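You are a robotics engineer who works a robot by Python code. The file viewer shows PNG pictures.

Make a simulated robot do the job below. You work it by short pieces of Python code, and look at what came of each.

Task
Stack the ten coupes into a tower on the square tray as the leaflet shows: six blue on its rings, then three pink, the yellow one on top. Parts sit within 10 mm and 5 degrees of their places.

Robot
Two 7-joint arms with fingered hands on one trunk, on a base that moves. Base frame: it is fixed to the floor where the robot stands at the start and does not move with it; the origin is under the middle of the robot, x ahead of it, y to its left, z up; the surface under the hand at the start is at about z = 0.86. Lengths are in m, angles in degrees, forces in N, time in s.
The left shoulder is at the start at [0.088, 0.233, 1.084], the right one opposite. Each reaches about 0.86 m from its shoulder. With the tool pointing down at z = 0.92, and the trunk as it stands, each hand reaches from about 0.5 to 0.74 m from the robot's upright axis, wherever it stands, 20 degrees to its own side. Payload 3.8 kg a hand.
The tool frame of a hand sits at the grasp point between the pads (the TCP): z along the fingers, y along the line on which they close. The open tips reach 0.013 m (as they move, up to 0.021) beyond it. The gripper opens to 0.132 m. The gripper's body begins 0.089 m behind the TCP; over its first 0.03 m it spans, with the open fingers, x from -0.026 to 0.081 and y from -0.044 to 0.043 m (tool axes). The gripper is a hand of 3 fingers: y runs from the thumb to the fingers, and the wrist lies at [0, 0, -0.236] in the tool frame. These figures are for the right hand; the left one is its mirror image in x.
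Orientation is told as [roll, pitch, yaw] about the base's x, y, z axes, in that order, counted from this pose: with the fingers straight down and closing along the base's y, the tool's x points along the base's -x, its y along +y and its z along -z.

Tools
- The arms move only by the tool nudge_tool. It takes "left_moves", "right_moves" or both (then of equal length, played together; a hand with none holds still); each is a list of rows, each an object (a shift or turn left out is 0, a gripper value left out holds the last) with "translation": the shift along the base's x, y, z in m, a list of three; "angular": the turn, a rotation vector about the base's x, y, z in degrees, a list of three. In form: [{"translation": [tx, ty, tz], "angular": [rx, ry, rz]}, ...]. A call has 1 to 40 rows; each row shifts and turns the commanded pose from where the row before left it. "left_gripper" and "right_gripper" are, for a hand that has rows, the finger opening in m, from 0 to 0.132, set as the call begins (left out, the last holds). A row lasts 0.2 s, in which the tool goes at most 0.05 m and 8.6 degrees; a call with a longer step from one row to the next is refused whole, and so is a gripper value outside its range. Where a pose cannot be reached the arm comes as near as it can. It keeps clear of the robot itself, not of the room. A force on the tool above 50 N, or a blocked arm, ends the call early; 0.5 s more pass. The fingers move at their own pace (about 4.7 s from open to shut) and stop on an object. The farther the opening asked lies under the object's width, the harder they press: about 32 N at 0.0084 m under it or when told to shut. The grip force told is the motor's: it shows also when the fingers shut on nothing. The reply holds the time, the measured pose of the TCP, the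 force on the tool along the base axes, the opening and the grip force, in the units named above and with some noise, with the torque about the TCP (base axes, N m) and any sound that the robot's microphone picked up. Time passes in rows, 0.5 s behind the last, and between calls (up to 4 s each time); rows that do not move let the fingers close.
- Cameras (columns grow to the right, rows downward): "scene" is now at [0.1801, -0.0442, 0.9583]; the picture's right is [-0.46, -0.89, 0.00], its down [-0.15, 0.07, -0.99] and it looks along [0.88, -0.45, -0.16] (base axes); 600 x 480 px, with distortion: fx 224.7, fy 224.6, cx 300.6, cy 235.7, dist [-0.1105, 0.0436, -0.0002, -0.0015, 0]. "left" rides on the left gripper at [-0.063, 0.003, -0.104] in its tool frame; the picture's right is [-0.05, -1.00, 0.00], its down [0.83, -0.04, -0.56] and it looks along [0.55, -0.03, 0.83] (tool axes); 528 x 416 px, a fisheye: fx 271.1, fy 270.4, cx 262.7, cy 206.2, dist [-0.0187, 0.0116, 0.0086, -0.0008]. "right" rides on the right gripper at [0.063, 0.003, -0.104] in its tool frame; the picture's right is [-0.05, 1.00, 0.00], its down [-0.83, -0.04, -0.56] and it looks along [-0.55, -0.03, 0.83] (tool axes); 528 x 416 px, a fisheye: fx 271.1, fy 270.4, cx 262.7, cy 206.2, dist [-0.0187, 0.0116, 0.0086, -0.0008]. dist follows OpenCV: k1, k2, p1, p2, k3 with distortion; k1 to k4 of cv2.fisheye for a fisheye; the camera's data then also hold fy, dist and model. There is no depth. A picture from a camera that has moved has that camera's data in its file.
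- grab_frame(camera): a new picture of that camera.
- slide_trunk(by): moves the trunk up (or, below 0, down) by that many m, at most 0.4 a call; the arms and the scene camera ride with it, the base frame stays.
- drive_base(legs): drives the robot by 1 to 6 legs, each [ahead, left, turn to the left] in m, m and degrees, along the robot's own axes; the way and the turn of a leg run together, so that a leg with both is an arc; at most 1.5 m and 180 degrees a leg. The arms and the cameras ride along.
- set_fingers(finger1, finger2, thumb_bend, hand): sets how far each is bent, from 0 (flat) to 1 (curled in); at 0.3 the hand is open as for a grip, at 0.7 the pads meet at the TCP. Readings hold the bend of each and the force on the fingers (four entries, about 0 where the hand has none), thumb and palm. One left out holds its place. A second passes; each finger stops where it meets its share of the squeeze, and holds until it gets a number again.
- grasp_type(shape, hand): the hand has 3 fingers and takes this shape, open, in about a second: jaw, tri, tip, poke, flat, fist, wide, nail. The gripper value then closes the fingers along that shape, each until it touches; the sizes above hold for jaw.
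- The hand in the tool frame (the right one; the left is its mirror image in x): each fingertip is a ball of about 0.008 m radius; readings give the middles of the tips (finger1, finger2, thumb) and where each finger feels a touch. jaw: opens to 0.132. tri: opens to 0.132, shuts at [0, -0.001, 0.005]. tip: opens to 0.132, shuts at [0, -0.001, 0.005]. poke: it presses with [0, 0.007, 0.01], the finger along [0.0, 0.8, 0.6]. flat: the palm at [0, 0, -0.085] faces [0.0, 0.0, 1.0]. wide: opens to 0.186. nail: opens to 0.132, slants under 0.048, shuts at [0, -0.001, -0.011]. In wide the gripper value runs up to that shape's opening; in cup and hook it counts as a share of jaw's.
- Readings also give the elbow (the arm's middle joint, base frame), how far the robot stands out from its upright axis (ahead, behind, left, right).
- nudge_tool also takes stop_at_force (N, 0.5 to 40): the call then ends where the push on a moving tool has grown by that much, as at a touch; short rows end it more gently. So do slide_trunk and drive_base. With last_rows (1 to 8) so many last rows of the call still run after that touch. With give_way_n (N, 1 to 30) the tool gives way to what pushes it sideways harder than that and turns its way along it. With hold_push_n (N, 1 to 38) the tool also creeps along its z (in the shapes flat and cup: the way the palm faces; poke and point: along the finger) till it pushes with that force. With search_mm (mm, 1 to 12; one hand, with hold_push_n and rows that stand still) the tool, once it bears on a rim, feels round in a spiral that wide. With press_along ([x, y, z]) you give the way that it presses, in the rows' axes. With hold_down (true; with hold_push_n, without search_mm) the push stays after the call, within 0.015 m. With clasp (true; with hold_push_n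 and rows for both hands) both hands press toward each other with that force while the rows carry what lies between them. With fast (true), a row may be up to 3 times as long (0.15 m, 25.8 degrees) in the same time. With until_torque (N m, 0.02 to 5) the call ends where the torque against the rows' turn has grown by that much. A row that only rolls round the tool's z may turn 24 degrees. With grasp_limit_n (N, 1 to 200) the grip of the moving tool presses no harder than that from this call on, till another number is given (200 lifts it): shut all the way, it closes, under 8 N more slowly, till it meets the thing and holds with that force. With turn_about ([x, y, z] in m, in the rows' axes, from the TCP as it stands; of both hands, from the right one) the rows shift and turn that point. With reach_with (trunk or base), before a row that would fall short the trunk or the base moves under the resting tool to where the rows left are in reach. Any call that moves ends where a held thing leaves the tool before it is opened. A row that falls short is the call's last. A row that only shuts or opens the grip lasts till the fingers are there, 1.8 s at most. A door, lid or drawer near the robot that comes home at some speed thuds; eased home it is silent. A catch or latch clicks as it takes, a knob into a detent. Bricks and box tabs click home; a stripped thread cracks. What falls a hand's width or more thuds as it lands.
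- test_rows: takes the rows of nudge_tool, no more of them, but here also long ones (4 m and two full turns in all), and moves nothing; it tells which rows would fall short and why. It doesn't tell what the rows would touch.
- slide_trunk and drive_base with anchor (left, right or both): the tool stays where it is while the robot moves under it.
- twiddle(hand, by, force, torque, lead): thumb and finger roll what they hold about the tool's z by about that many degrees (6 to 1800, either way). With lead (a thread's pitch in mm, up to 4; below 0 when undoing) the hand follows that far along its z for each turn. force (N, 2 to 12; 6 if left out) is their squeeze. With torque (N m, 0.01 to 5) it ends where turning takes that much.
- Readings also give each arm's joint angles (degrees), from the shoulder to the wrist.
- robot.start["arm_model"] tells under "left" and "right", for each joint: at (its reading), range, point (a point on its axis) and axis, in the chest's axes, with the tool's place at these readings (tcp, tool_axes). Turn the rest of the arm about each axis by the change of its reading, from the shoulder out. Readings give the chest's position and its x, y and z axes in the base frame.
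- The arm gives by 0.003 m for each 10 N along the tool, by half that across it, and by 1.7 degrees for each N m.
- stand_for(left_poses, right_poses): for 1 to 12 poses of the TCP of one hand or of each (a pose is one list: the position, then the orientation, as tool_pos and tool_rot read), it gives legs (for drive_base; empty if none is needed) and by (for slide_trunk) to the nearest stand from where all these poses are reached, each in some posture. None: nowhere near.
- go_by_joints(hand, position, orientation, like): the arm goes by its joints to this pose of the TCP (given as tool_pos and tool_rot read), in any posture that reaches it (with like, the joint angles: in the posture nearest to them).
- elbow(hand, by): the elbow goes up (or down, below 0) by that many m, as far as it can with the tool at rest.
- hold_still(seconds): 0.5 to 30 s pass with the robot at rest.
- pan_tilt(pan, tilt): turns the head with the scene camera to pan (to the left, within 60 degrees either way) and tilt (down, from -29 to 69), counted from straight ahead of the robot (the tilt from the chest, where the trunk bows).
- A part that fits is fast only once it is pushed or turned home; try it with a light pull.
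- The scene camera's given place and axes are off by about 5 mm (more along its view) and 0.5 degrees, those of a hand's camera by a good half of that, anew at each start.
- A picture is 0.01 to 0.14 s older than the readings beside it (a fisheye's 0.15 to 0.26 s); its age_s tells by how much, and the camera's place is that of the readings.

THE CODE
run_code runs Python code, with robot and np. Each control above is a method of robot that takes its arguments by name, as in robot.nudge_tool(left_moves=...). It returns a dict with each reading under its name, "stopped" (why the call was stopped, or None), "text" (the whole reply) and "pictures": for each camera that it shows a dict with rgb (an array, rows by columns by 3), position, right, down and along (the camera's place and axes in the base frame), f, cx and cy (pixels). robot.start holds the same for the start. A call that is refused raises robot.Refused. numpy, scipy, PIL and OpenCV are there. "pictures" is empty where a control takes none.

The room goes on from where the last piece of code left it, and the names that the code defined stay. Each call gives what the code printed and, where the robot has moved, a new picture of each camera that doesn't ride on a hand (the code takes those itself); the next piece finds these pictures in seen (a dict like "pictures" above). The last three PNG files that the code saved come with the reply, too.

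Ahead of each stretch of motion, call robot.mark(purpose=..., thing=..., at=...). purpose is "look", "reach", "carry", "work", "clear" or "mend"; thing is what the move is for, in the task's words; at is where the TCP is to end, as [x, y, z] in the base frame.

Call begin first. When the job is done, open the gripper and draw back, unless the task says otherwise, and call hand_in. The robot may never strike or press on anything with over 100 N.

Request:
begin()

```text
The code runs in /workdir/runs/start0.
t: 0.0
left_tool_pos: [0.4326, -0.0773, 1.0615]
left_tool_rot: [0.0, 0.0, 0.0]
left_force: [-0.5, -0.3, -1.0]
left_wrist_torque: [0.01, -0.02, -0.01]
left_gripper_width: 0.1318
left_grasp_force: 0.0
left_shape: jaw
left_bend: [0.3, 0.3, 0.3]
left_finger forces: [0.1, 0.1, 0.0, 0.0, 0.0, 0.0]
left_fingertips: [[-0.0122, 0.0743, 0.0048], [0.012, 0.0751, 0.0048], [0.0003, -0.0756, 0.004]]
left_joint angles: [129.2, 25.2, -52.3, 80.8, -80.1, 115.1, -1.2]
left_elbow: [0.3973, 0.1902, 1.1682]
right_tool_pos: [0.3318, -0.4656, 1.0618]
right_tool_rot: [0.0, 0.0, -0.1]
right_force: [-0.2, 0.6, -0.8]
right_wrist_torque: [0.01, 0.0, 0.01]
right_gripper_width: 0.132
right_grasp_force: 0.1
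right_shape: jaw
right_bend: [0.3, 0.3, 0.3]
right_finger forces: [0.1, 0.0, 0.0, 0.0, 0.1, 0.0]
right_fingertips: [[0.0121, 0.0747, 0.0054], [-0.0116, 0.074, 0.0054], [-0.0002, -0.0749, 0.0041]]
right_joint angles: [-44.0, 99.9, 101.3, 105.2, 112.5, -115.2, -65.2]
right_elbow: [0.0776, -0.5508, 1.1609]
trunk travel left (down, up): [-0.373, 0.109]
robot x, y, heading: [0.0015, 0.0023, 0.3]
stands out: [0.52, 0.28, 0.301, 0.621]
chest position: [0.0416, -0.0005, 1.072]
chest axes: [[0.8913, 0.0, -0.4535], [0.0, 1.0, 0.0], [0.4535, 0.0, 0.8913]]
head pan, tilt: [-27.3, 9.4]
at 0 s; pictures: scene
```

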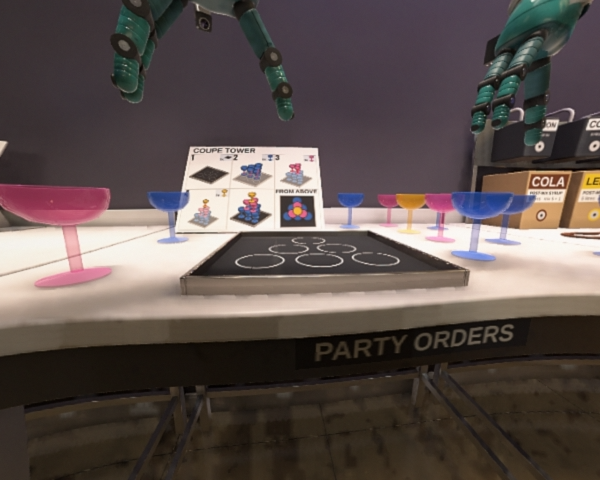

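```python
from PIL import Image
import cv2, json
print(robot.start.keys())
print(robot.start['arm_model'])
def save(p,name,s=2):
    im=Image.fromarray(np.asarray(p['rgb']).astype(np.uint8))
    im=im.resize((im.width*s,im.height*s),Image.LANCZOS); im.save(name)
P0={}
for c in ['scene','left','right']:
    r=robot.grab_frame(camera=c)
    p=r['pictures'][c]; P0[c]=p
    print({k:v for k,v in p.items() if k!='rgb'})
    save(p,c+'.png',3 if c=='scene' else 2)
```

```text
dict_keys(['stopped', 'text', 't', 'left_tool_pos', 'left_tool_rot', 'left_force', 'left_wrist_torque', 'left_gripper_width', 'left_grasp_force', 'left_shape', 'left_bend', 'left_finger forces', 'left_fingertips', 'left_joint angles', 'left_elbow', 'right_tool_pos', 'right_tool_rot', 'right_force', 'right_wrist_torque', 'right_gripper_width', 'right_grasp_force', 'right_shape', 'right_bend', 'right_finger forces', 'right_fingertips', 'right_joint angles', 'right_elbow', 'trunk travel left (down, up)', 'robot x, y, heading', 'stands out', 'chest position', 'chest axes', 'head pan, tilt', 'pictures', 'arm_model'])
{'left': {'at': [129.2, 25.19, -52.28, 80.82, -80.08, 115.05, -1.2], 'range': [[-66.0, 170.0], [-23.0, 147.0], [-147.0, 147.0], [2.0, 144.0], [-164.0, 164.0], [-115.0, 115.0], [-172.0, 172.0]], 'point': [[0.02, 0.1739, 0.0], [0.0358, 0.2331, 0.0318], [0.11, 0.228, 0.0936], [0.2743, 0.1894, 0.2463], [0.2815, 0.1059, 0.3004], [0.2461, -0.0773, 0.3786], [0.271, -0.0773, 0.3296]], 'axis': [[0.0, -0.9553, -0.2955], [-0.632, -0.229, 0.7403], [-0.7674, 0.052, -0.639], [0.5659, -0.4135, -0.7133], [0.175, 0.9057, -0.3862], [0.8911, 0.0211, 0.4533], [-0.4535, 0.0001, 0.8913]], 'slides': [False, False, False, False, False, False, False], 'tcp': [0.3532, -0.0774, 0.1679], 'tool_axes': [[-0.8913, -0.0002, -0.4535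], [-0.0001, 1.0, -0.0002], [0.4535, -0.0001, -0.8913]]}, 'right': {'at': [-44.0, 99.89, 101.29, 105.22, 112.53, -115.17, -65.2], 'range': [[-66.0, 170.0], [-23.0, 147.0], [-147.0, 147.0], [2.0, 144.0], [-164.0, 164.0], [-115.0, 115.0], [-172.0, 172.0]], 'point': [[0.02, -0.1739, 0.0], [0.0058, -0.2412, 0.0055], [-0.0027, -0.3355, 0.0254], [-0.0068, -0.5517, 0.0965], [0.0462, -0.5424, 0.1805], [0.1553, -0.4656, 0.3326], [0.1803, -0.4656, 0.2836]], 'axis': [[0.0, -0.9553, 0.2955], [-0.7193, 0.2053, 0.6637], [-0.0883, -0.9746, 0.2058], [-0.8403, 0.1838, 0.51], [0.5393, 0.3793, 0.7519], [0.373, -0.9081, 0.1905], [0.454, -0.0005, -0.891]], 'slides': [False, False, False, False, False, False, False], 'tcp': [0.2626, -0.4657, 0.122], 'tool_axes': [[-0.891, 0.0006, -0.454], [0.0008, 1.0, -0.0001], [0.454, -0.0005, -0.891]]}}
{'position': array([ 0.1801, -0.0442,  0.9583]), 'right': array([-0.4586, -0.8887,  0.    ]), 'down': array([-0.1454,  0.075 , -0.9865]), 'along': array([ 0.8767, -0.4524, -0.1636]), 'f': 224.7, 'cx': 300.6, 'cy': 235.7, 'fy': 224.6, 'dist': array([-0.1105,  0.0436, -0.0002, -0.0015,  0.    ]), 'model': 'radial', 'age_s': 0.033}
{'position': array([ 0.497 , -0.0744,  1.1662]), 'right': array([ 5.250e-02, -9.986e-01,  3.000e-04]), 'down': array([-0.8312, -0.0436,  0.5543]), 'along': array([-0.5536, -0.0294, -0.8323]), 'f': 271.1, 'cx': 262.7, 'cy': 206.2, 'fy': 270.4, 'dist': array([-0.0187,  0.0116,  0.0086, -0.0008]), 'model': 'fisheye', 'age_s': 0.239}
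{'position': array([ 0.2688, -0.4607,  1.166 ]), 'right': array([ 5.300e-02,  9.986e-01, -6.000e-04]), 'down': array([ 0.8309, -0.0437,  0.5548]), 'along': array([ 0.554 , -0.0299, -0.832 ]), 'f': 271.1, 'cx': 262.7, 'cy': 206.2, 'fy': 270.4, 'dist': array([-0.0187,  0.0116,  0.0086, -0.0008]), 'model': 'fisheye', 'age_s': 0.195}
at 0 s; pictures: scene.png, left.png, right.png
```

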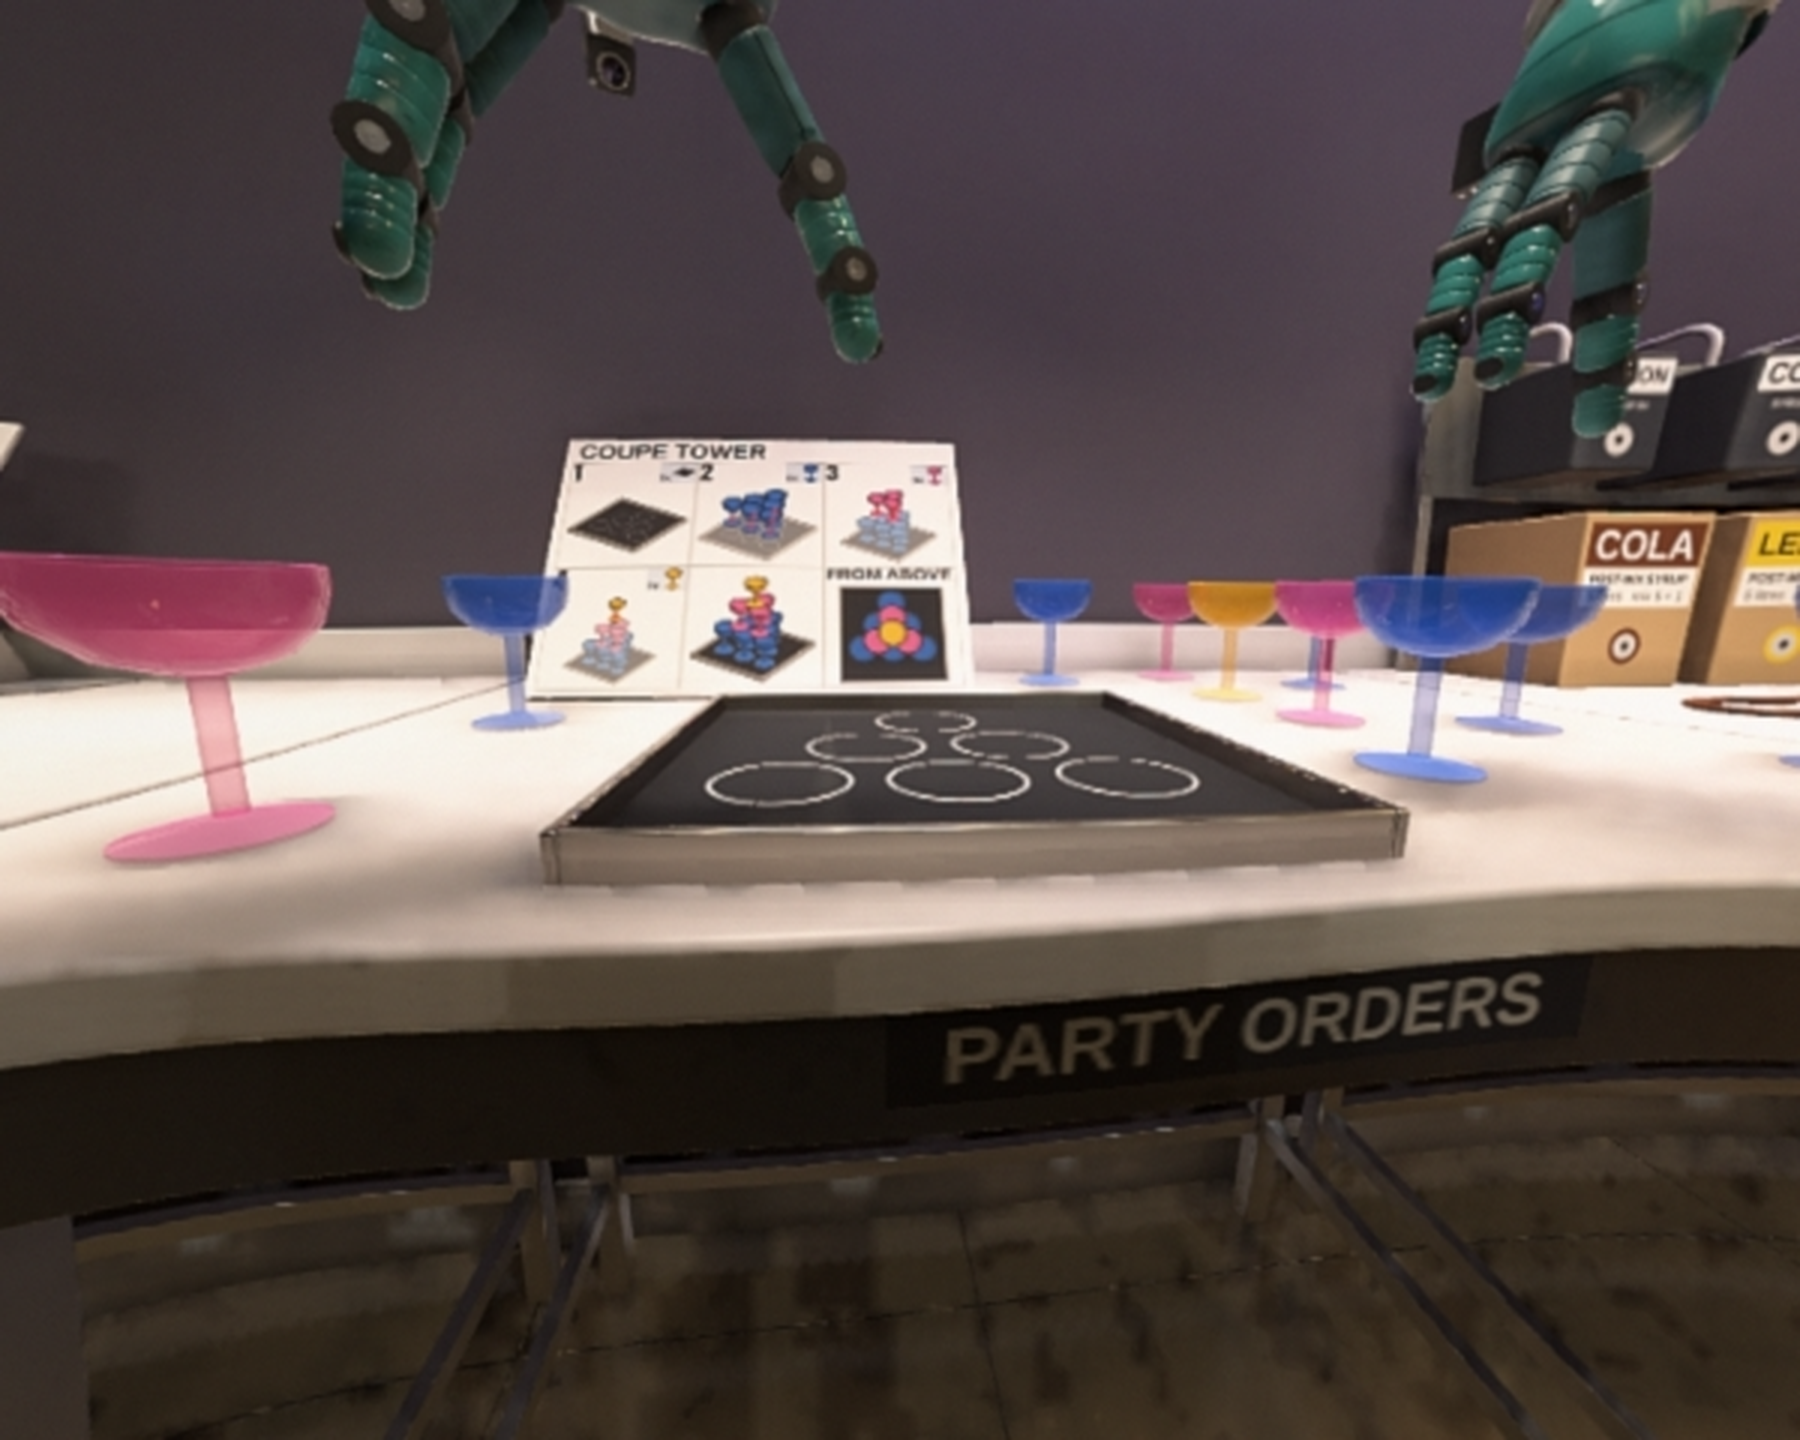

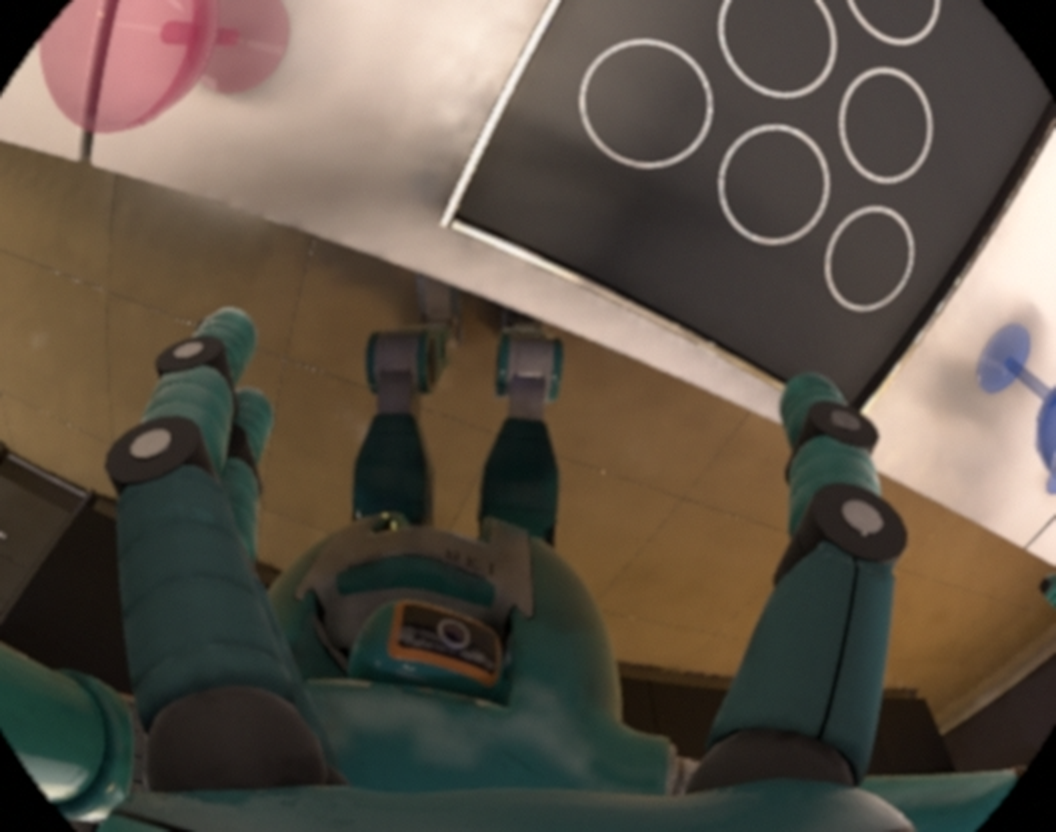

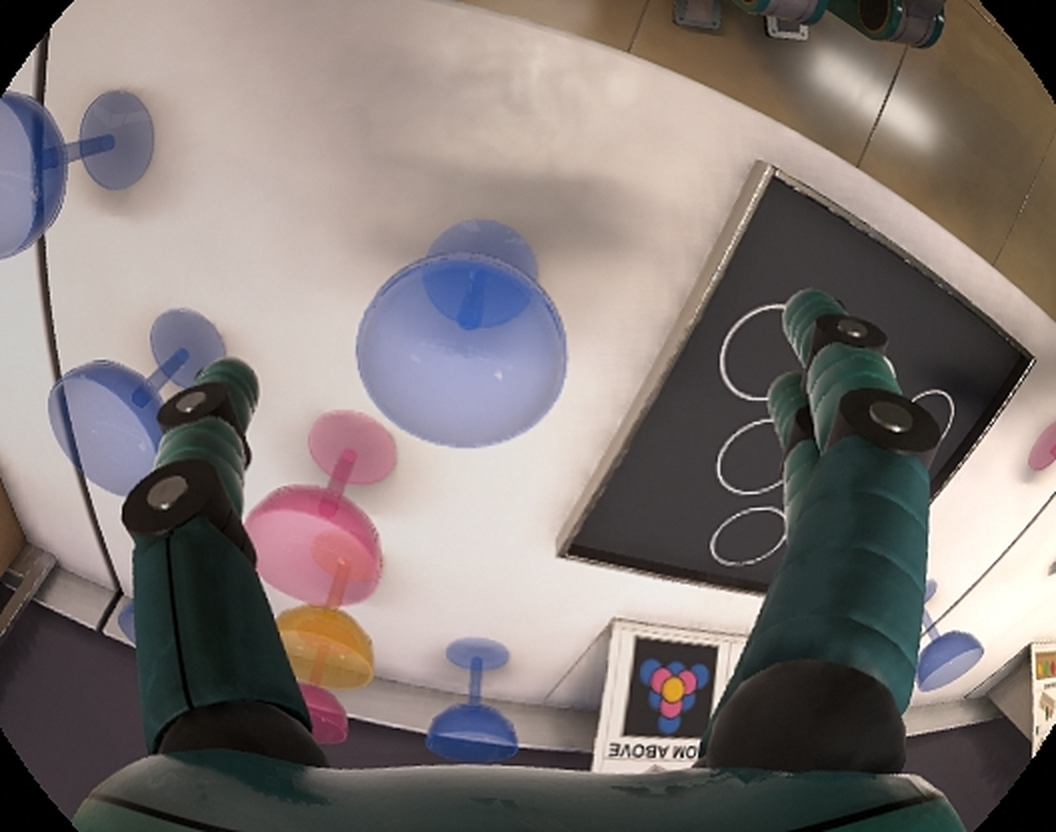

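```python
def Rcam(p): return np.stack([p['right'],p['down'],p['along']],1)
def K(p): return np.array([[p['f'],0,p['cx']],[0,p.get('fy',p['f']),p['cy']],[0,0,1.]])
def proj(p,X):
    X=np.atleast_2d(np.asarray(X,float))
    Xc=(X-p['position'])@Rcam(p)
    d=np.asarray(p['dist'],float)
    if p['model']=='fisheye':
        r=np.hypot(Xc[:,0],Xc[:,1]); th=np.arctan2(r,Xc[:,2])
        td=th*(1+d[0]*th**2+d[1]*th**4+d[2]*th**6+d[3]*th**8)
        x=Xc[:,0]/np.maximum(r,1e-12)*td; y=Xc[:,1]/np.maximum(r,1e-12)*td
    else:
        a=Xc[:,0]/Xc[:,2]; b=Xc[:,1]/Xc[:,2]; r2=a*a+b*b
        k=1+d[0]*r2+d[1]*r2**2+d[4]*r2**3
        x=a*k+2*d[2]*a*b+d[3]*(r2+2*a*a); y=b*k+d[2]*(r2+2*b*b)+2*d[3]*a*b
    return np.stack([x*p['f']+p['cx'],y*p['fy']+p['cy']],1)
def ray(p,uv):
    uv=np.atleast_2d(np.asarray(uv,float))
    d=np.asarray(p['dist'],float)
    x=(uv[:,0]-p['cx'])/p['f']; y=(uv[:,1]-p['cy'])/p['fy']
    if p['model']=='fisheye':
        td=np.hypot(x,y); th=td.copy()
        for i in range(20):
            f=th*(1+d[0]*th**2+d[1]*th**4+d[2]*th**6+d[3]*th**8)-td
            df=1+3*d[0]*th**2+5*d[1]*th**4+7*d[2]*th**6+9*d[3]*th**8
            th-=f/df
        s=np.sin(th)/np.maximum(td,1e-12)
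        v=np.stack([x*s,y*s,np.cos(th)],1)
    else:
        a=x.copy(); b=y.copy()
        for i in range(100):
            r2=a*a+b*b;k=1+d[0]*r2+d[1]*r2**2+d[4]*r2**3
            a=0.5*a+0.5*(x-(2*d[2]*a*b+d[3]*(r2+2*a*a)))/k; b=0.5*b+0.5*(y-(d[2]*(r2+2*b*b)+2*d[3]*a*b))/k
        v=np.stack([a,b,np.ones_like(a)],1); v/=np.linalg.norm(v,axis=1)[:,None]
    return v@Rcam(p).T
def onz(p,uv,z):
    v=ray(p,uv); t=(z-p['position'][2])/v[:,2]
    return p['position']+v*t[:,None]
def tri(obs):
    A=np.zeros((3,3));b=np.zeros(3)
    for p,uv in obs:
        v=ray(p,uv)[0]; M=np.eye(3)-np.outer(v,v); A+=M; b+=M@p['position']
    X=np.linalg.solve(A,b)
    return X,[np.round(proj(p,X)[0]-uv,1) for p,uv in obs]
def crop(p,box,s,name):
    im=Image.fromarray(np.asarray(p['rgb']).astype(np.uint8)).crop(box)
    im=im.resize((im.width*s,im.height*s),Image.BICUBIC); im.save(name)
def ortho(p,z,xr,yr,res=0.001):
    xs=np.arange(xr[1],xr[0],-res); ys=np.arange(yr[1],yr[0],-res)
    XX,YY=np.meshgrid(xs,ys,indexing='ij')
    X=np.stack([XX.ravel(),YY.ravel(),np.full(XX.size,z)],1)
    uv=proj(p,X)
    ok=((X-p['position'])@p['along'])>0.01
    uv[~ok]=-100
    uv=uv.reshape(XX.shape+(2,)).astype(np.float32)
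    return cv2.remap(np.asarray(p['rgb']).astype(np.uint8),uv[...,0],uv[...,1],cv2.INTER_CUBIC)
def avg(c,n=6):
    ps=[robot.grab_frame(camera=c)['pictures'][c] for i in range(n)]
    p=dict(ps[-1]); p['rgb']=np.mean([np.asarray(q['rgb'],float) for q in ps],0).round().astype(np.uint8)
    return p
crop(P0['scene'],(170,135,330,240),8,'a.png')
crop(P0['scene'],(320,170,600,280),5,'b.png')
o=ortho(P0['right'],0.86,(0.1,1.0),(-1.0,0.2))
o2=ortho(P0['left'],0.86,(0.1,1.0),(-1.0,0.2))
Image.fromarray((o*0.5+o2*0.5).astype(np.uint8)).save('c.png')
print(r['t'] if 't' in r else r.keys())
```

```text
dict_keys(['stopped', 'text', 'taken', 'pictures'])
at 0 s; pictures: a.png, b.png, c.png
```

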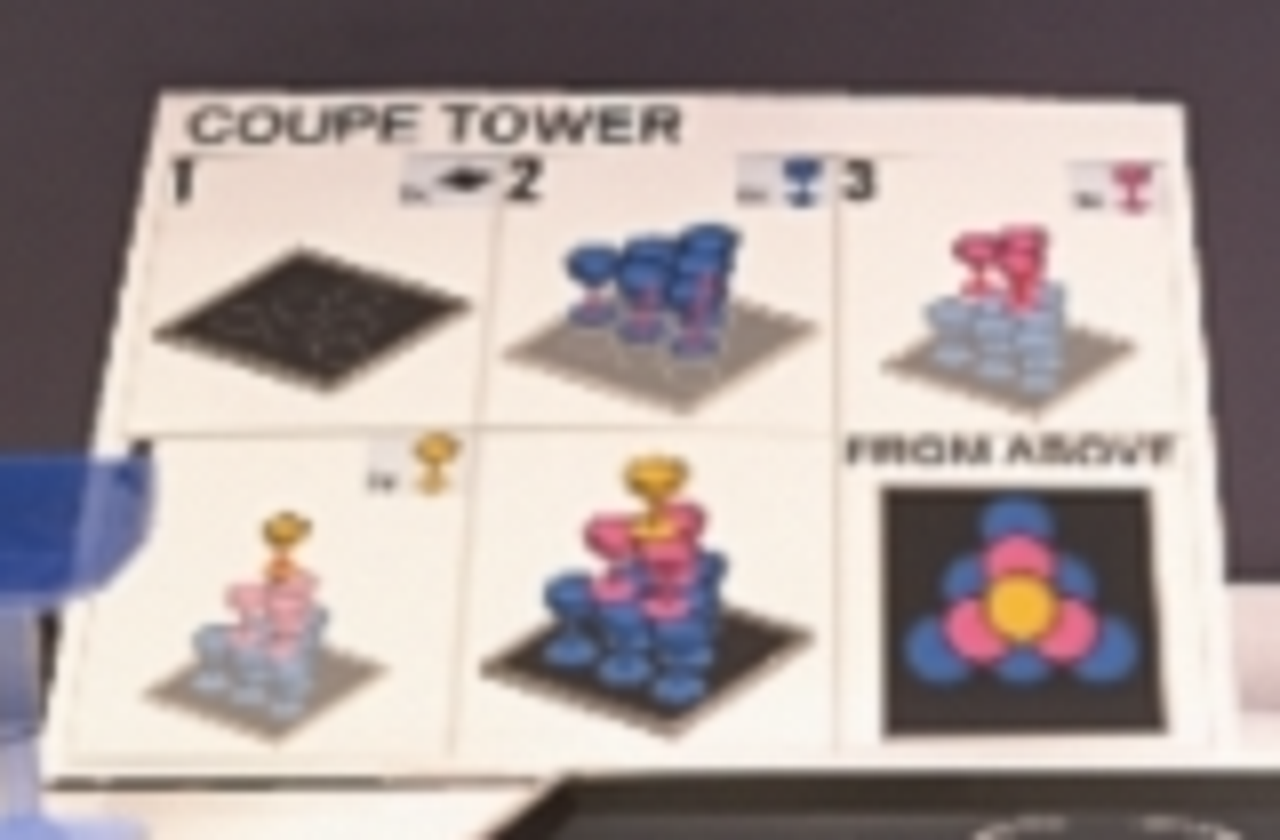

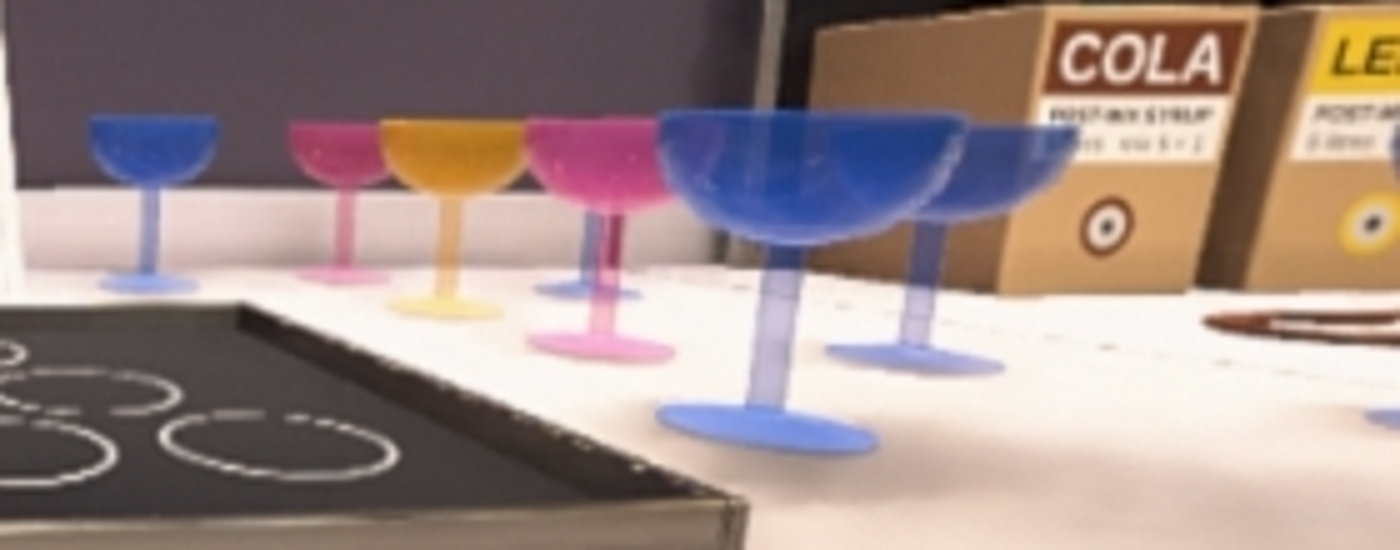

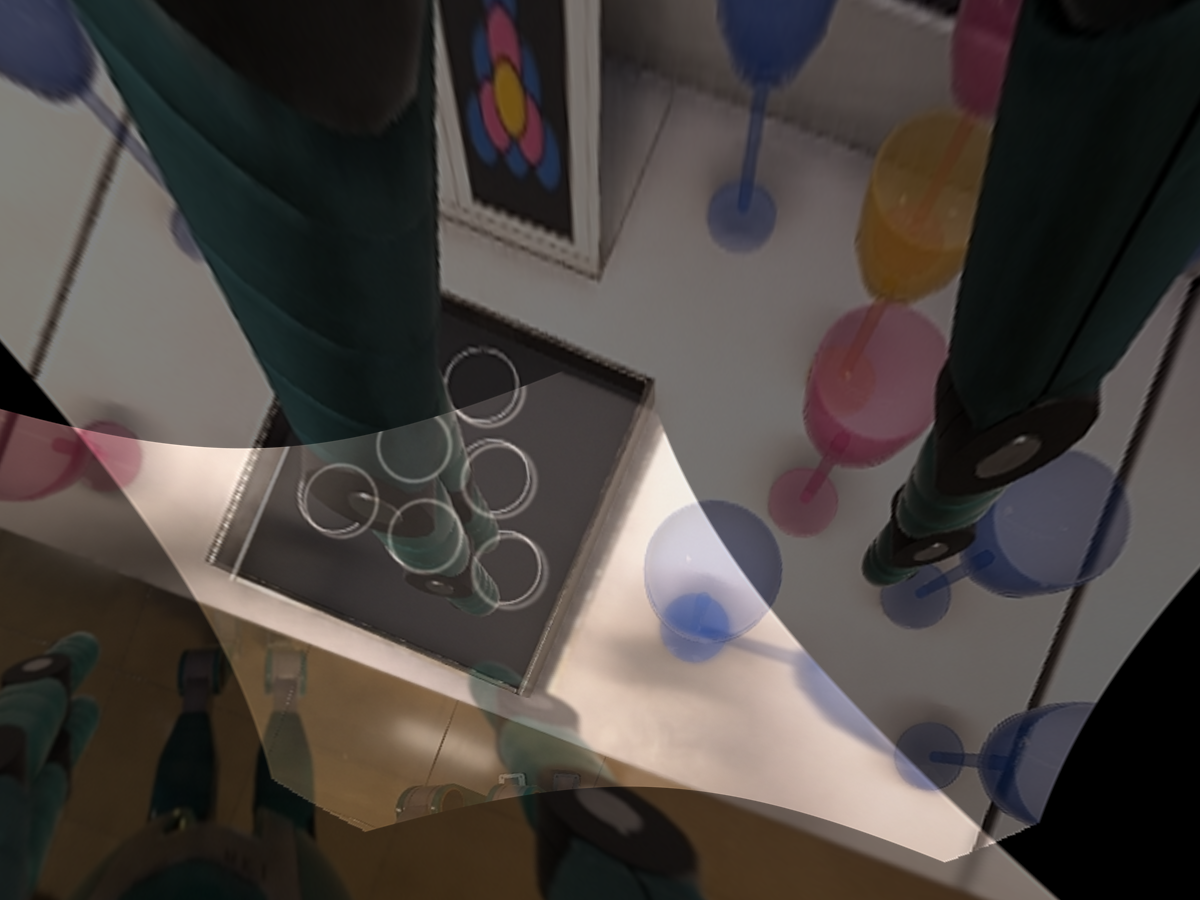

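```python
from scipy.optimize import least_squares
from scipy.ndimage import map_coordinates, gaussian_filter
from scipy.spatial.transform import Rotation as Rot
A0={c:avg(c,6) for c in ['scene','left','right']}
def gray(p): return np.asarray(p['rgb'],float).mean(2)
def ring_pts(p,c,z,r=0.039,w=0.009,n=72,thr=30):
    g=gray(p); out=[]
    for a in np.linspace(0,2*np.pi,n,endpoint=False):
        rs=np.linspace(r-w,r+w,61)
        X=np.stack([c[0]+rs*np.cos(a),c[1]+rs*np.sin(a),np.full_like(rs,z)],1)
        uv=proj(p,X)
        if uv.min()<2 or uv[:,0].max()>g.shape[1]-3 or uv[:,1].max()>g.shape[0]-3: continue
        v=map_coordinates(g,[uv[:,1],uv[:,0]],order=3)
        i=v.argmax()
        if i<5 or i>55 or v[i]-max(v[0],v[-1])<thr or v[i]<120: continue
        col=np.asarray(p['rgb'],float)[int(round(uv[i,1])),int(round(uv[i,0]))]
        if col[0]<col[1]-5: continue
        ww=np.clip(v-(v[i]+max(v[0],v[-1]))/2,0,None)
        out.append((uv*ww[:,None]).sum(0)/ww.sum())
    return np.array(out)
R0=np.array([(0.50,-0.138),(0.465,-0.225),(0.43,-0.308),(0.556,-0.215),(0.521,-0.297),(0.613,-0.285)])
RP={}
for c in ['left','right']:
    for i,cc in enumerate(R0):
        uv=ring_pts(A0[c],cc,0.86)
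        if len(uv)>10:
            RP[c,i]=uv
            X=onz(A0[c],uv,0.863)[:,:2]
            s=least_squares(lambda q:np.linalg.norm(X-q[:2],axis=1)-q[2],[*cc,0.039],loss='soft_l1',f_scale=0.0005)
            print(c,i,len(uv),s.x.round(4),np.std(s.fun).round(5))
crop(A0['scene'],(0,170,130,300),8,'a.png')
crop(A0['right'],(160,95,300,235),7,'b.png')
crop(A0['scene'],(170,215,480,305),5,'c.png')
```

```text
left 0 72 [ 0.4996 -0.1399  0.0356] 5e-05
left 1 72 [ 0.4644 -0.2236  0.0356] 6e-05
left 2 72 [ 0.4293 -0.3069  0.0356] 7e-05
left 3 45 [ 0.5546 -0.2122  0.0357] 5e-05
left 4 72 [ 0.5193 -0.296   0.0356] 6e-05
left 5 24 [ 0.6097 -0.285   0.0358] 3e-05
right 0 24 [ 0.5021 -0.1383  0.0356] 0.00027
right 1 21 [ 0.4643 -0.2266  0.0376] 0.00278
right 2 29 [ 0.4316 -0.3049  0.0356] 0.00056
right 4 34 [ 0.5217 -0.2941  0.0354] 0.00191
right 5 65 [ 0.6118 -0.2827  0.0356] 0.00042
at 0 s; pictures: a.png, b.png, c.png
```

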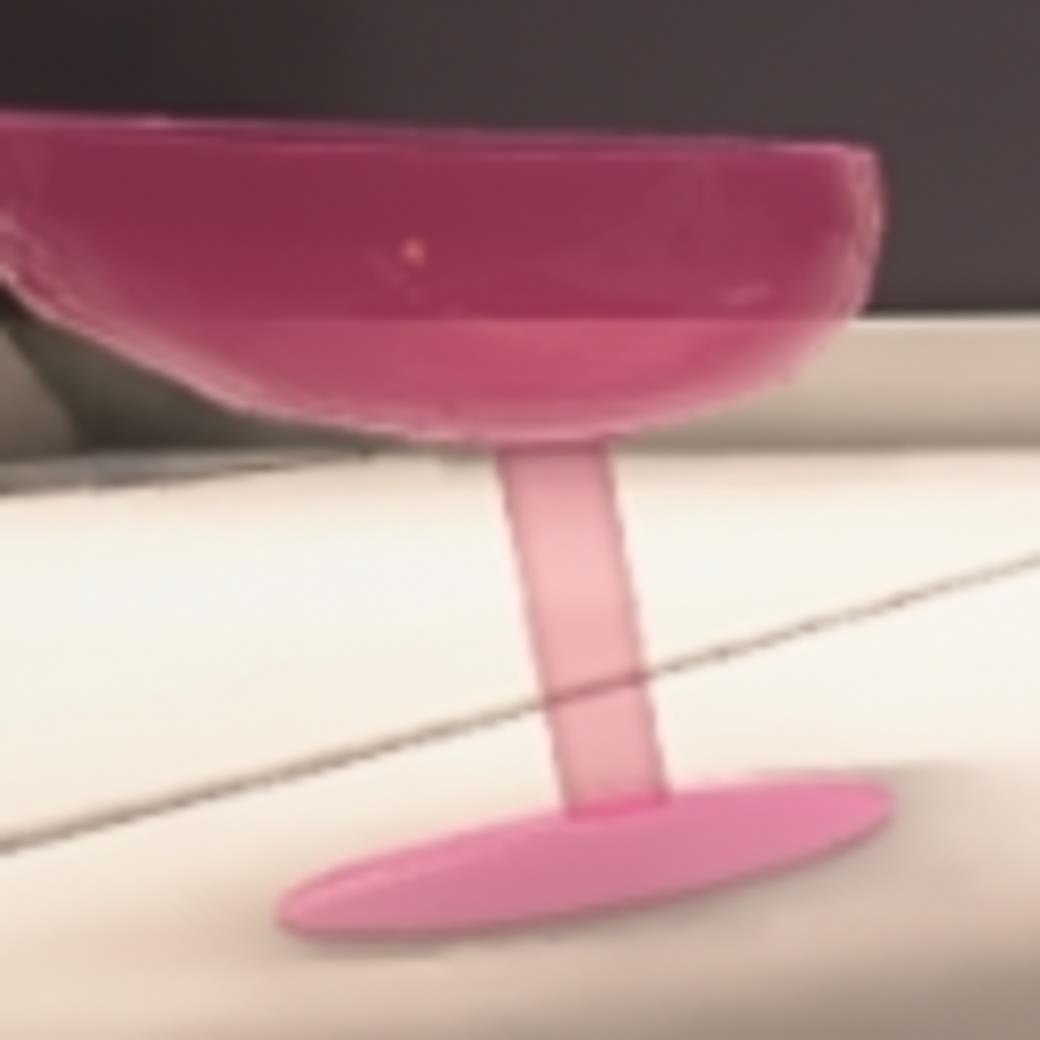

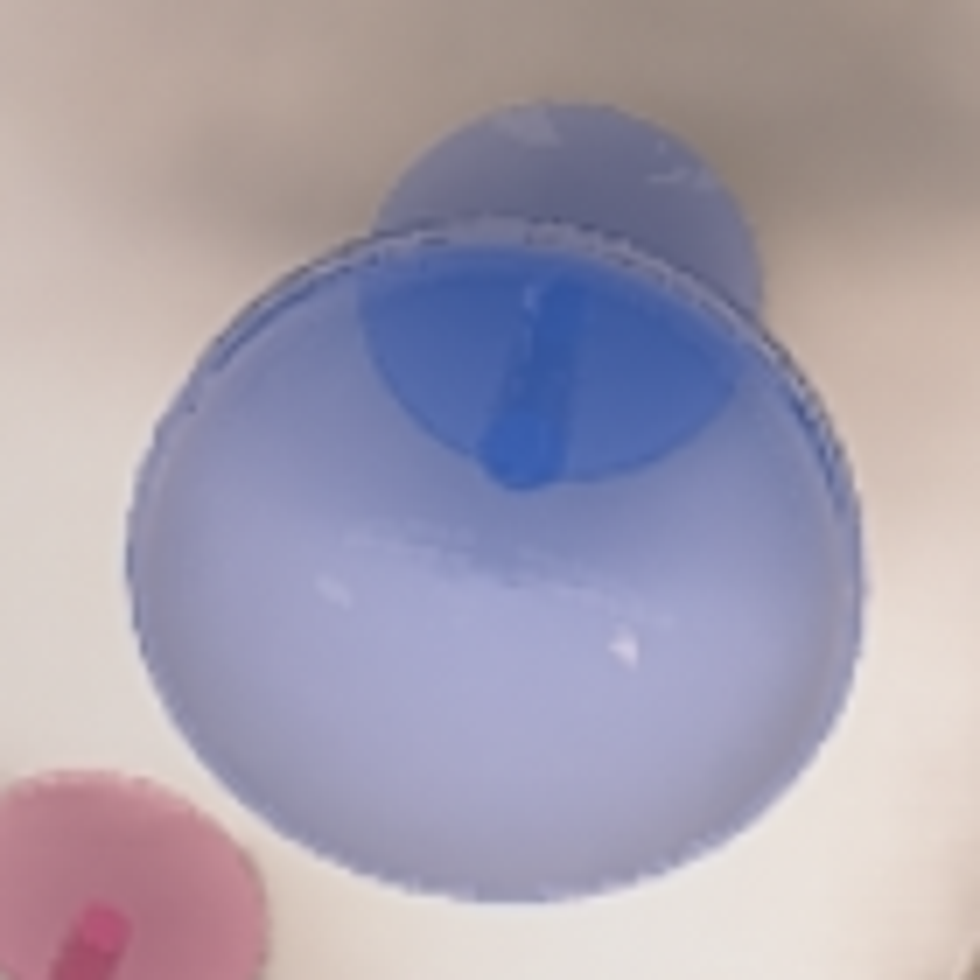

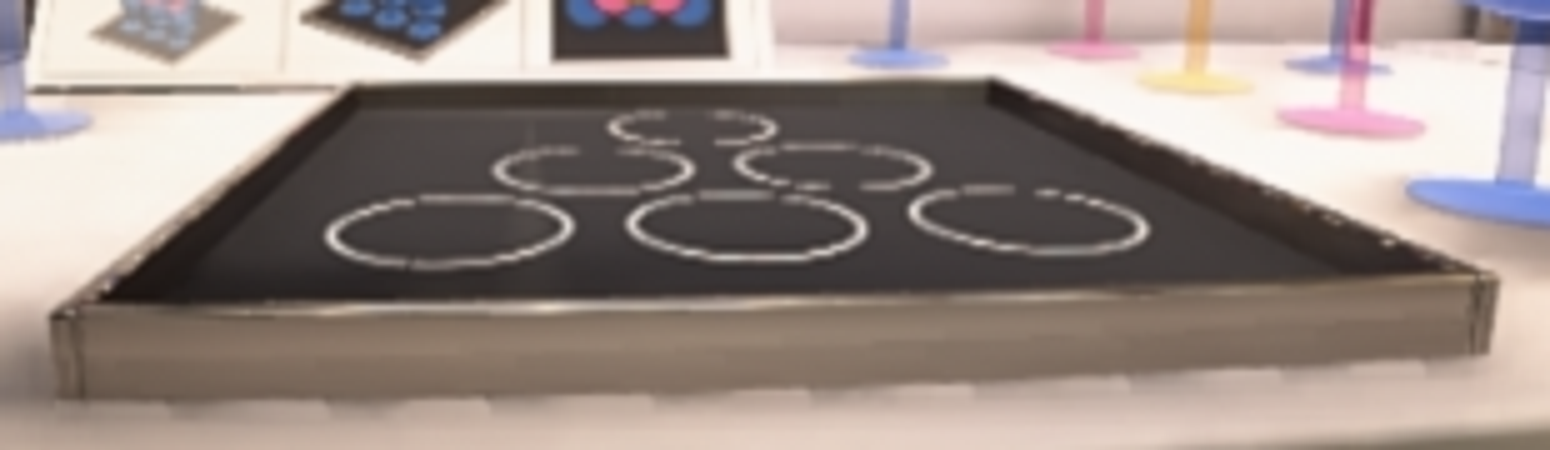

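```python
S=A0['scene'];Rr=A0['right'];L=A0['left']
def c2(x,y,box,s): return np.array([box[0]+(x+0.5)/s-0.5,box[1]+(y+0.5)/s-0.5])
# stem bottoms
obs={'B3':[(S,c2(765,412,(320,170),5)),(Rr,c2(563,292,(160,95),7))],
'B4':[(S,c2(915,350,(320,170),5)),(Rr,c2(183,355,(0,0),2))],
'P2':[(S,c2(602,338,(320,170),5)),(Rr,c2(350,455,(0,0),2))],
'Y':[(S,c2(446,300,(320,170),5)),(Rr,c2(344,560,(0,0),2))],
'B2':[(S,c2(148,276,(320,170),5)),(Rr,c2(476,660,(0,0),2))],
'P1':[(S,c2(618,808,(0,170),8)),(L,c2(232,37,(0,0),2))]}
for k,o in obs.items(): print(k,*tri(o))
# side-view rectification
def side(p,c,w=0.06,z0=0.85,z1=0.98,res=0.0002):
    d=np.array([c[0],c[1],0])-np.array([*p['position'][:2],0]); d/=np.linalg.norm(d)
    e=np.array([d[1],-d[0],0])
    ss=np.arange(-w,w,res); zs=np.arange(z1,z0,-res)
    SS,ZZ=np.meshgrid(ss,zs)
    X=np.array([c[0],c[1],0])+SS.reshape(-1,1)*e+ZZ.reshape(-1,1)*np.array([0,0,1])
    uv=proj(p,X).reshape(SS.shape+(2,)).astype(np.float32)
    im=cv2.remap(np.asarray(p['rgb']).astype(np.uint8),uv[...,0],uv[...,1],cv2.INTER_CUBIC)
    for k in range(0,im.shape[0],50): im[k,::4]=(0,255,0)
    for k in range(0,im.shape[1],50): im[::4,k]=(0,255,0)
    return im
X3=tri(obs['B3'])[0]; X1=tri(obs['P1'])[0]
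Image.fromarray(np.hstack([side(S,X3),side(S,X1)])).save('a.png')
rim=[c2(x,y,(160,95),7) for x,y in [(125,550),(868,590),(520,903),(490,213),(215,350),(780,345),(220,795),(790,790)]]
for z in [0.955,0.96,0.965,0.97]:
    X=onz(Rr,rim,z)[:,:2]
    s=least_squares(lambda q:np.linalg.norm(X-q[:2],axis=1)-q[2],[0.37,-0.49,0.04]); print(z,s.x.round(4),np.std(s.fun).round(5))
foot=[c2(x,y,(160,95),7) for x,y in [(560,100),(358,295),(765,290),(580,483),(420,160),(700,150),(400,405),(720,410)]]
X=onz(Rr,foot,0.861)[:,:2]
s=least_squares(lambda q:np.linalg.norm(X-q[:2],axis=1)-q[2],[0.37,-0.49,0.04]); print(s.x.round(4),np.std(s.fun).round(5))
```

```text
B3 [ 0.36932611 -0.49263608  0.86635548] [array([-0.1, -0. ]), array([-0.1, -0.1])]
B4 [ 0.40361188 -0.71649198  0.86503813] [array([-1.1, -0.3]), array([-0.7, -1.3])]
P2 [ 0.4965436  -0.60228516  0.86628782] [array([-0.7, -0.4]), array([-0.6, -1.1])]
Y [ 0.61526326 -0.63955991  0.86747922] [array([0.1, 0.1]), array([0. , 0.1])]
B2 [ 0.77971985 -0.54107947  0.86975714] [array([0. , 0.1]), array([0. , 0.1])]
P1 [0.5419858  0.09188867 0.86955514] [array([0.7, 0.1]), array([-0.5,  0.2])]
0.955 [ 0.3796 -0.496   0.0488] 0.00117
0.96 [ 0.3769 -0.4951  0.0476] 0.00114
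0.965 [ 0.3743 -0.4943  0.0464] 0.00111
0.97 [ 0.3717 -0.4935  0.0453] 0.00109
[ 0.3723 -0.4936  0.0346] 0.00042
at 0 s; pictures: a.png
```

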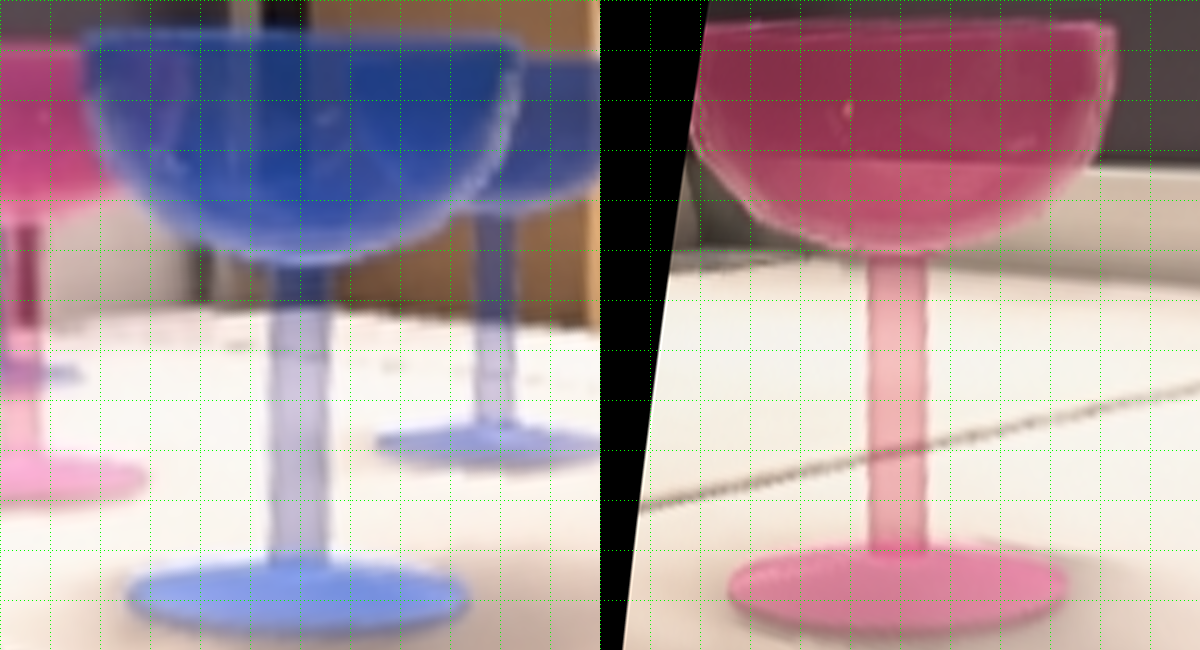

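```python
th=np.radians(-22.8)
U=np.array([np.cos(th),np.sin(th),0]);V=np.array([-np.sin(th),np.cos(th),0]);Z=np.array([0,0,1.])
def uv_(X): X=np.atleast_2d(X); return np.round(np.stack([X@U,X@V,X[:,2]],1),4)
def W(u,v,z): return u*U+v*V+z*Z
print('edge L',uv_(onz(L,[c2(0,140,(0,0),2),c2(310,232,(0,0),2),c2(700,392,(0,0),2),c2(1000,532,(0,0),2)],0.86)))
print('edge R',uv_(onz(Rr,[c2(630,50,(0,0),2),c2(860,168,(0,0),2),c2(1000,268,(0,0),2)],0.86)))
print('tray corners R',uv_(onz(Rr,[c2(770,167,(0,0),2),c2(1035,358,(0,0),2),c2(562,556,(0,0),2)],0.88)))
print('leaflet', uv_(tri([(S,c2(1262,765,(170,135),8)),(Rr,c2(612,620,(0,0),2))])[0]))
for k,px in {'B1':(518,716),'P3':(1167,672),'B6':(1314,681),'B2':(1049,676),'Y':(1228,690)}.items():
    print(k,uv_(onz(S,c2(*px,(0,0),3),0.869)))
print('B5',uv_(onz(Rr,c2(110,144,(0,0),2),0.867)))
print('B1',uv_(tri([(S,c2(512,634,(0,0),3)),(Rr,c2(938,637,(0,0),2))])[0]))
for k,o in obs.items(): print(k,uv_(tri(o)[0]))
print('rings',uv_(np.c_[R0,np.full(6,.863)]))
print('backsplash',uv_(onz(Rr,[c2(400,682,(0,0),2),c2(545,703,(0,0),2)],0.86)))
print('seam',uv_(onz(Rr,[c2(42,60,(0,0),2),c2(120,590,(0,0),2)],0.86)))
print('rack post',uv_(onz(Rr,[c2(45,555,(0,0),2)],0.86)), uv_(onz(S,[c2(1415,672,(0,0),3),c2(1565,686,(0,0),3),c2(1680,686,(0,0),3)],0.862)))
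def Rtool(az,tilt,flip=False):
    # az: direction (deg, base) toward which the fingers lean; flip: turned 180 about the tool z
    R0_=np.diag([-1.,1,-1])
    if flip: R0_=R0_@np.diag([-1.,-1,1])
    return Rot.from_euler('z',az,degrees=True).as_matrix()@Rot.from_euler('y',-tilt,degrees=True).as_matrix()@R0_
def rpy(R): return Rot.from_matrix(R@np.diag([-1.,1,-1])).as_euler('xyz',degrees=True)
def fromrpy(a): return Rot.from_euler('xyz',a,degrees=True).as_matrix()@np.diag([-1.,1,-1])
for tilt in [0,20,30,40,50]:
  for flip in [False,True]:
    r=robot.stand_for(right_poses=[[*W(0.97,-0.36,0.965),*rpy(Rtool(-23,tilt,flip))]])
    print(tilt,flip,r['text'])
```

```text
edge L [[ 0.3533  0.4938  0.86  ]
 [ 0.365   0.2093  0.86  ]
 [ 0.371  -0.0649  0.86  ]
 [ 0.3966 -0.5558  0.86  ]]
edge R [[ 0.3804 -0.2783  0.86  ]
 [ 0.3759 -0.1185  0.86  ]
 [ 0.368   0.0467  0.86  ]]
tray corners R [[ 0.4078 -0.1853  0.88  ]
 [ 0.4074  0.1302  0.88  ]
 [ 0.7252 -0.1828  0.88  ]]
leaflet [[ 0.809  -0.096   0.8697]]
B1 [[0.7057 0.2883 0.869 ]]
P3 [[ 0.9647 -0.3582  0.869 ]]
B6 [[ 0.8695 -0.4903  0.869 ]]
B2 [[ 0.931  -0.1978  0.869 ]]
Y [[ 0.8044 -0.3452  0.869 ]]
B5 [[ 0.5086 -0.5751  0.867 ]]
B1 [[0.7076 0.2873 0.9305]]
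B3 [[ 0.5314 -0.311   0.8664]]
B4 [[ 0.6497 -0.5041  0.865 ]]
P2 [[ 0.6911 -0.3628  0.8663]]
Y [[ 0.815  -0.3512  0.8675]]
B2 [[ 0.9285 -0.1966  0.8698]]
P1 [[0.464  0.2947 0.8696]]
rings [[ 0.5144  0.0665  0.863 ]
 [ 0.5159 -0.0272  0.863 ]
 [ 0.5158 -0.1173  0.863 ]
 [ 0.5959  0.0173  0.863 ]
 [ 0.5954 -0.0719  0.863 ]
 [ 0.6755 -0.0252  0.863 ]]
backsplash [[ 1.0393 -0.2624  0.86  ]
 [ 1.024  -0.0804  0.86  ]]
seam [[ 0.4582 -0.6577  0.86  ]
 [ 1.0419 -0.6395  0.86  ]]
rack post [[ 1.0427 -0.7686  0.86  ]] [[ 1.0139 -0.7588  0.862 ]
 [ 0.8598 -0.8187  0.862 ]
 [ 0.8483 -0.9529  0.862 ]]
0 False legs: [[0.15, -0.375, 0.0], [0.0, 0.0, 30.0]]
by: 0.1
0 True legs: [[0.15, -0.375, 0.0], [0.0, 0.0, 30.0]]
by: 0.1
20 False legs: [[0.15, -0.225, 0.0], [0.0, 0.0, 15.0]]
by: 0.0
20 True legs: [[0.15, -0.225, 0.0], [0.0, 0.0, 15.0]]
by: 0.0
30 False legs: [[0.15, -0.225, 0.0]]
by: 0.0
30 True legs: [[0.15, -0.225, 0.0]]
by: 0.0
40 False legs: [[0.15, -0.15, 0.0]]
by: 0.0
40 True legs: [[0.15, -0.15, 0.0]]
by: 0.0
50 False legs: [[0.15, -0.15, 0.0]]
by: 0.0
50 True legs: [[0.15, -0.15, 0.0]]
by: 0.0
at 0 s; pictures: scene
```

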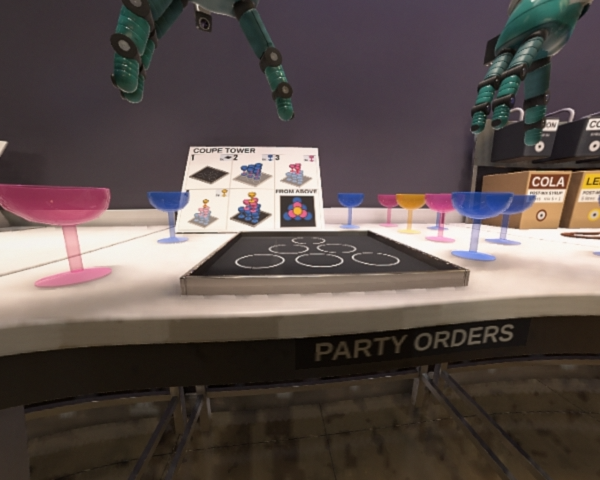

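```python
print('knee R',tri([(L,c2(530,365,(0,0),2)),(Rr,c2(782,0,(0,0),2))]))
print('knee L',tri([(L,c2(400,362,(0,0),2)),(Rr,c2(903,18,(0,0),2))]))
for z in [0.8,0.9,1.0,1.1]: print(z,onz(L,[c2(400,515,(0,0),2),c2(450,610,(0,0),2),c2(520,420,(0,0),2)],z).round(3).tolist())
AM=robot.start['arm_model']
CH0=np.array(robot.start['chest position']); CA0=np.array(robot.start['chest axes']).T
def skew(a): return np.array([[0,-a[2],a[1]],[a[2],0,-a[0]],[-a[1],a[0],0]])
AMp={}
for h in AM:
    m=AM[h]; ax=np.array(m['axis']); ax/=np.linalg.norm(ax,axis=1)[:,None]
    u_,s_,v_=np.linalg.svd(np.array(m['tool_axes']).T)
    AMp[h]=dict(at=np.array(m['at']),rng=np.array(m['range']),pt=np.array(m['point']),ax=ax,K=[skew(a) for a in ax],K2=[skew(a)@skew(a) for a in ax],tcp=np.array(m['tcp']),R=u_@v_)
def fk(h,q,ch=None,ca=None):
    m=AMp[h]; R=CA0 if ca is None else ca; t=CH0 if ch is None else ch
    pts=[];axs=[]
    d=np.radians(np.asarray(q)-m['at'])
    for i in range(7):
        pts.append(R@m['pt'][i]+t); axs.append(R@m['ax'][i])
        Ri=np.eye(3)+np.sin(d[i])*m['K'][i]+(1-np.cos(d[i]))*m['K2'][i]
        t=t+R@(m['pt'][i]-Ri@m['pt'][i]); R=R@Ri
    return R@m['tcp']+t,R@m['R'],np.array(pts),np.array(axs)
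for h in AM:
    p,R,pts,axs=fk(h,AM[h]['at']); print(h,p.round(4),R.round(3).tolist()); print(pts.round(3)); print(np.linalg.norm(pts[3]-pts[1]),np.linalg.norm(pts[5]-pts[3]))
crop(L,(100,120,360,400),4,'a.png')
crop(Rr,(300,0,528,80),5,'b.png')
```

```text
knee R (array([ 0.1063071 , -0.10585407,  0.43272974]), [array([ 1.4, -2.2]), array([ 1.8, -2.1])])
knee L (array([0.09474851, 0.10057641, 0.42718799]), [array([ 0.5, -0.9]), array([ 0.7, -0.7])])
0.8 [[0.129, 0.028, 0.8], [-0.025, -0.014, 0.8], [0.246, -0.083, 0.8]]
0.9 [[0.229, -0.0, 0.9], [0.118, -0.031, 0.9], [0.315, -0.081, 0.9]]
1.0 [[0.33, -0.028, 1.0], [0.26, -0.047, 1.0], [0.383, -0.078, 1.0]]
1.1 [[0.43, -0.056, 1.1], [0.403, -0.064, 1.1], [0.452, -0.076, 1.1]]
left [ 0.4325 -0.0779  1.0615] [[-1.0, -0.0, 0.0], [-0.0, 1.0, -0.0], [0.0, -0.0, -1.0]]
[[ 0.059  0.173  1.063]
 [ 0.088  0.233  1.084]
 [ 0.182  0.228  1.106]
 [ 0.398  0.189  1.167]
 [ 0.429  0.105  1.212]
 [ 0.433 -0.078  1.298]
 [ 0.433 -0.078  1.243]]
0.32374404927573575 0.2990465619053798
right [ 0.331  -0.4662  1.0616] [[-1.0, 0.001, 0.001], [0.001, 1.0, -0.0], [-0.001, -0.0, -1.0]]
[[ 0.059 -0.174  1.063]
 [ 0.049 -0.242  1.074]
 [ 0.051 -0.336  1.096]
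 [ 0.079 -0.552  1.161]
 [ 0.165 -0.543  1.212]
 [ 0.331 -0.466  1.298]
 [ 0.331 -0.466  1.243]]
0.3238065283389054 0.29906391057628934
at 0 s; pictures: a.png, b.png
```

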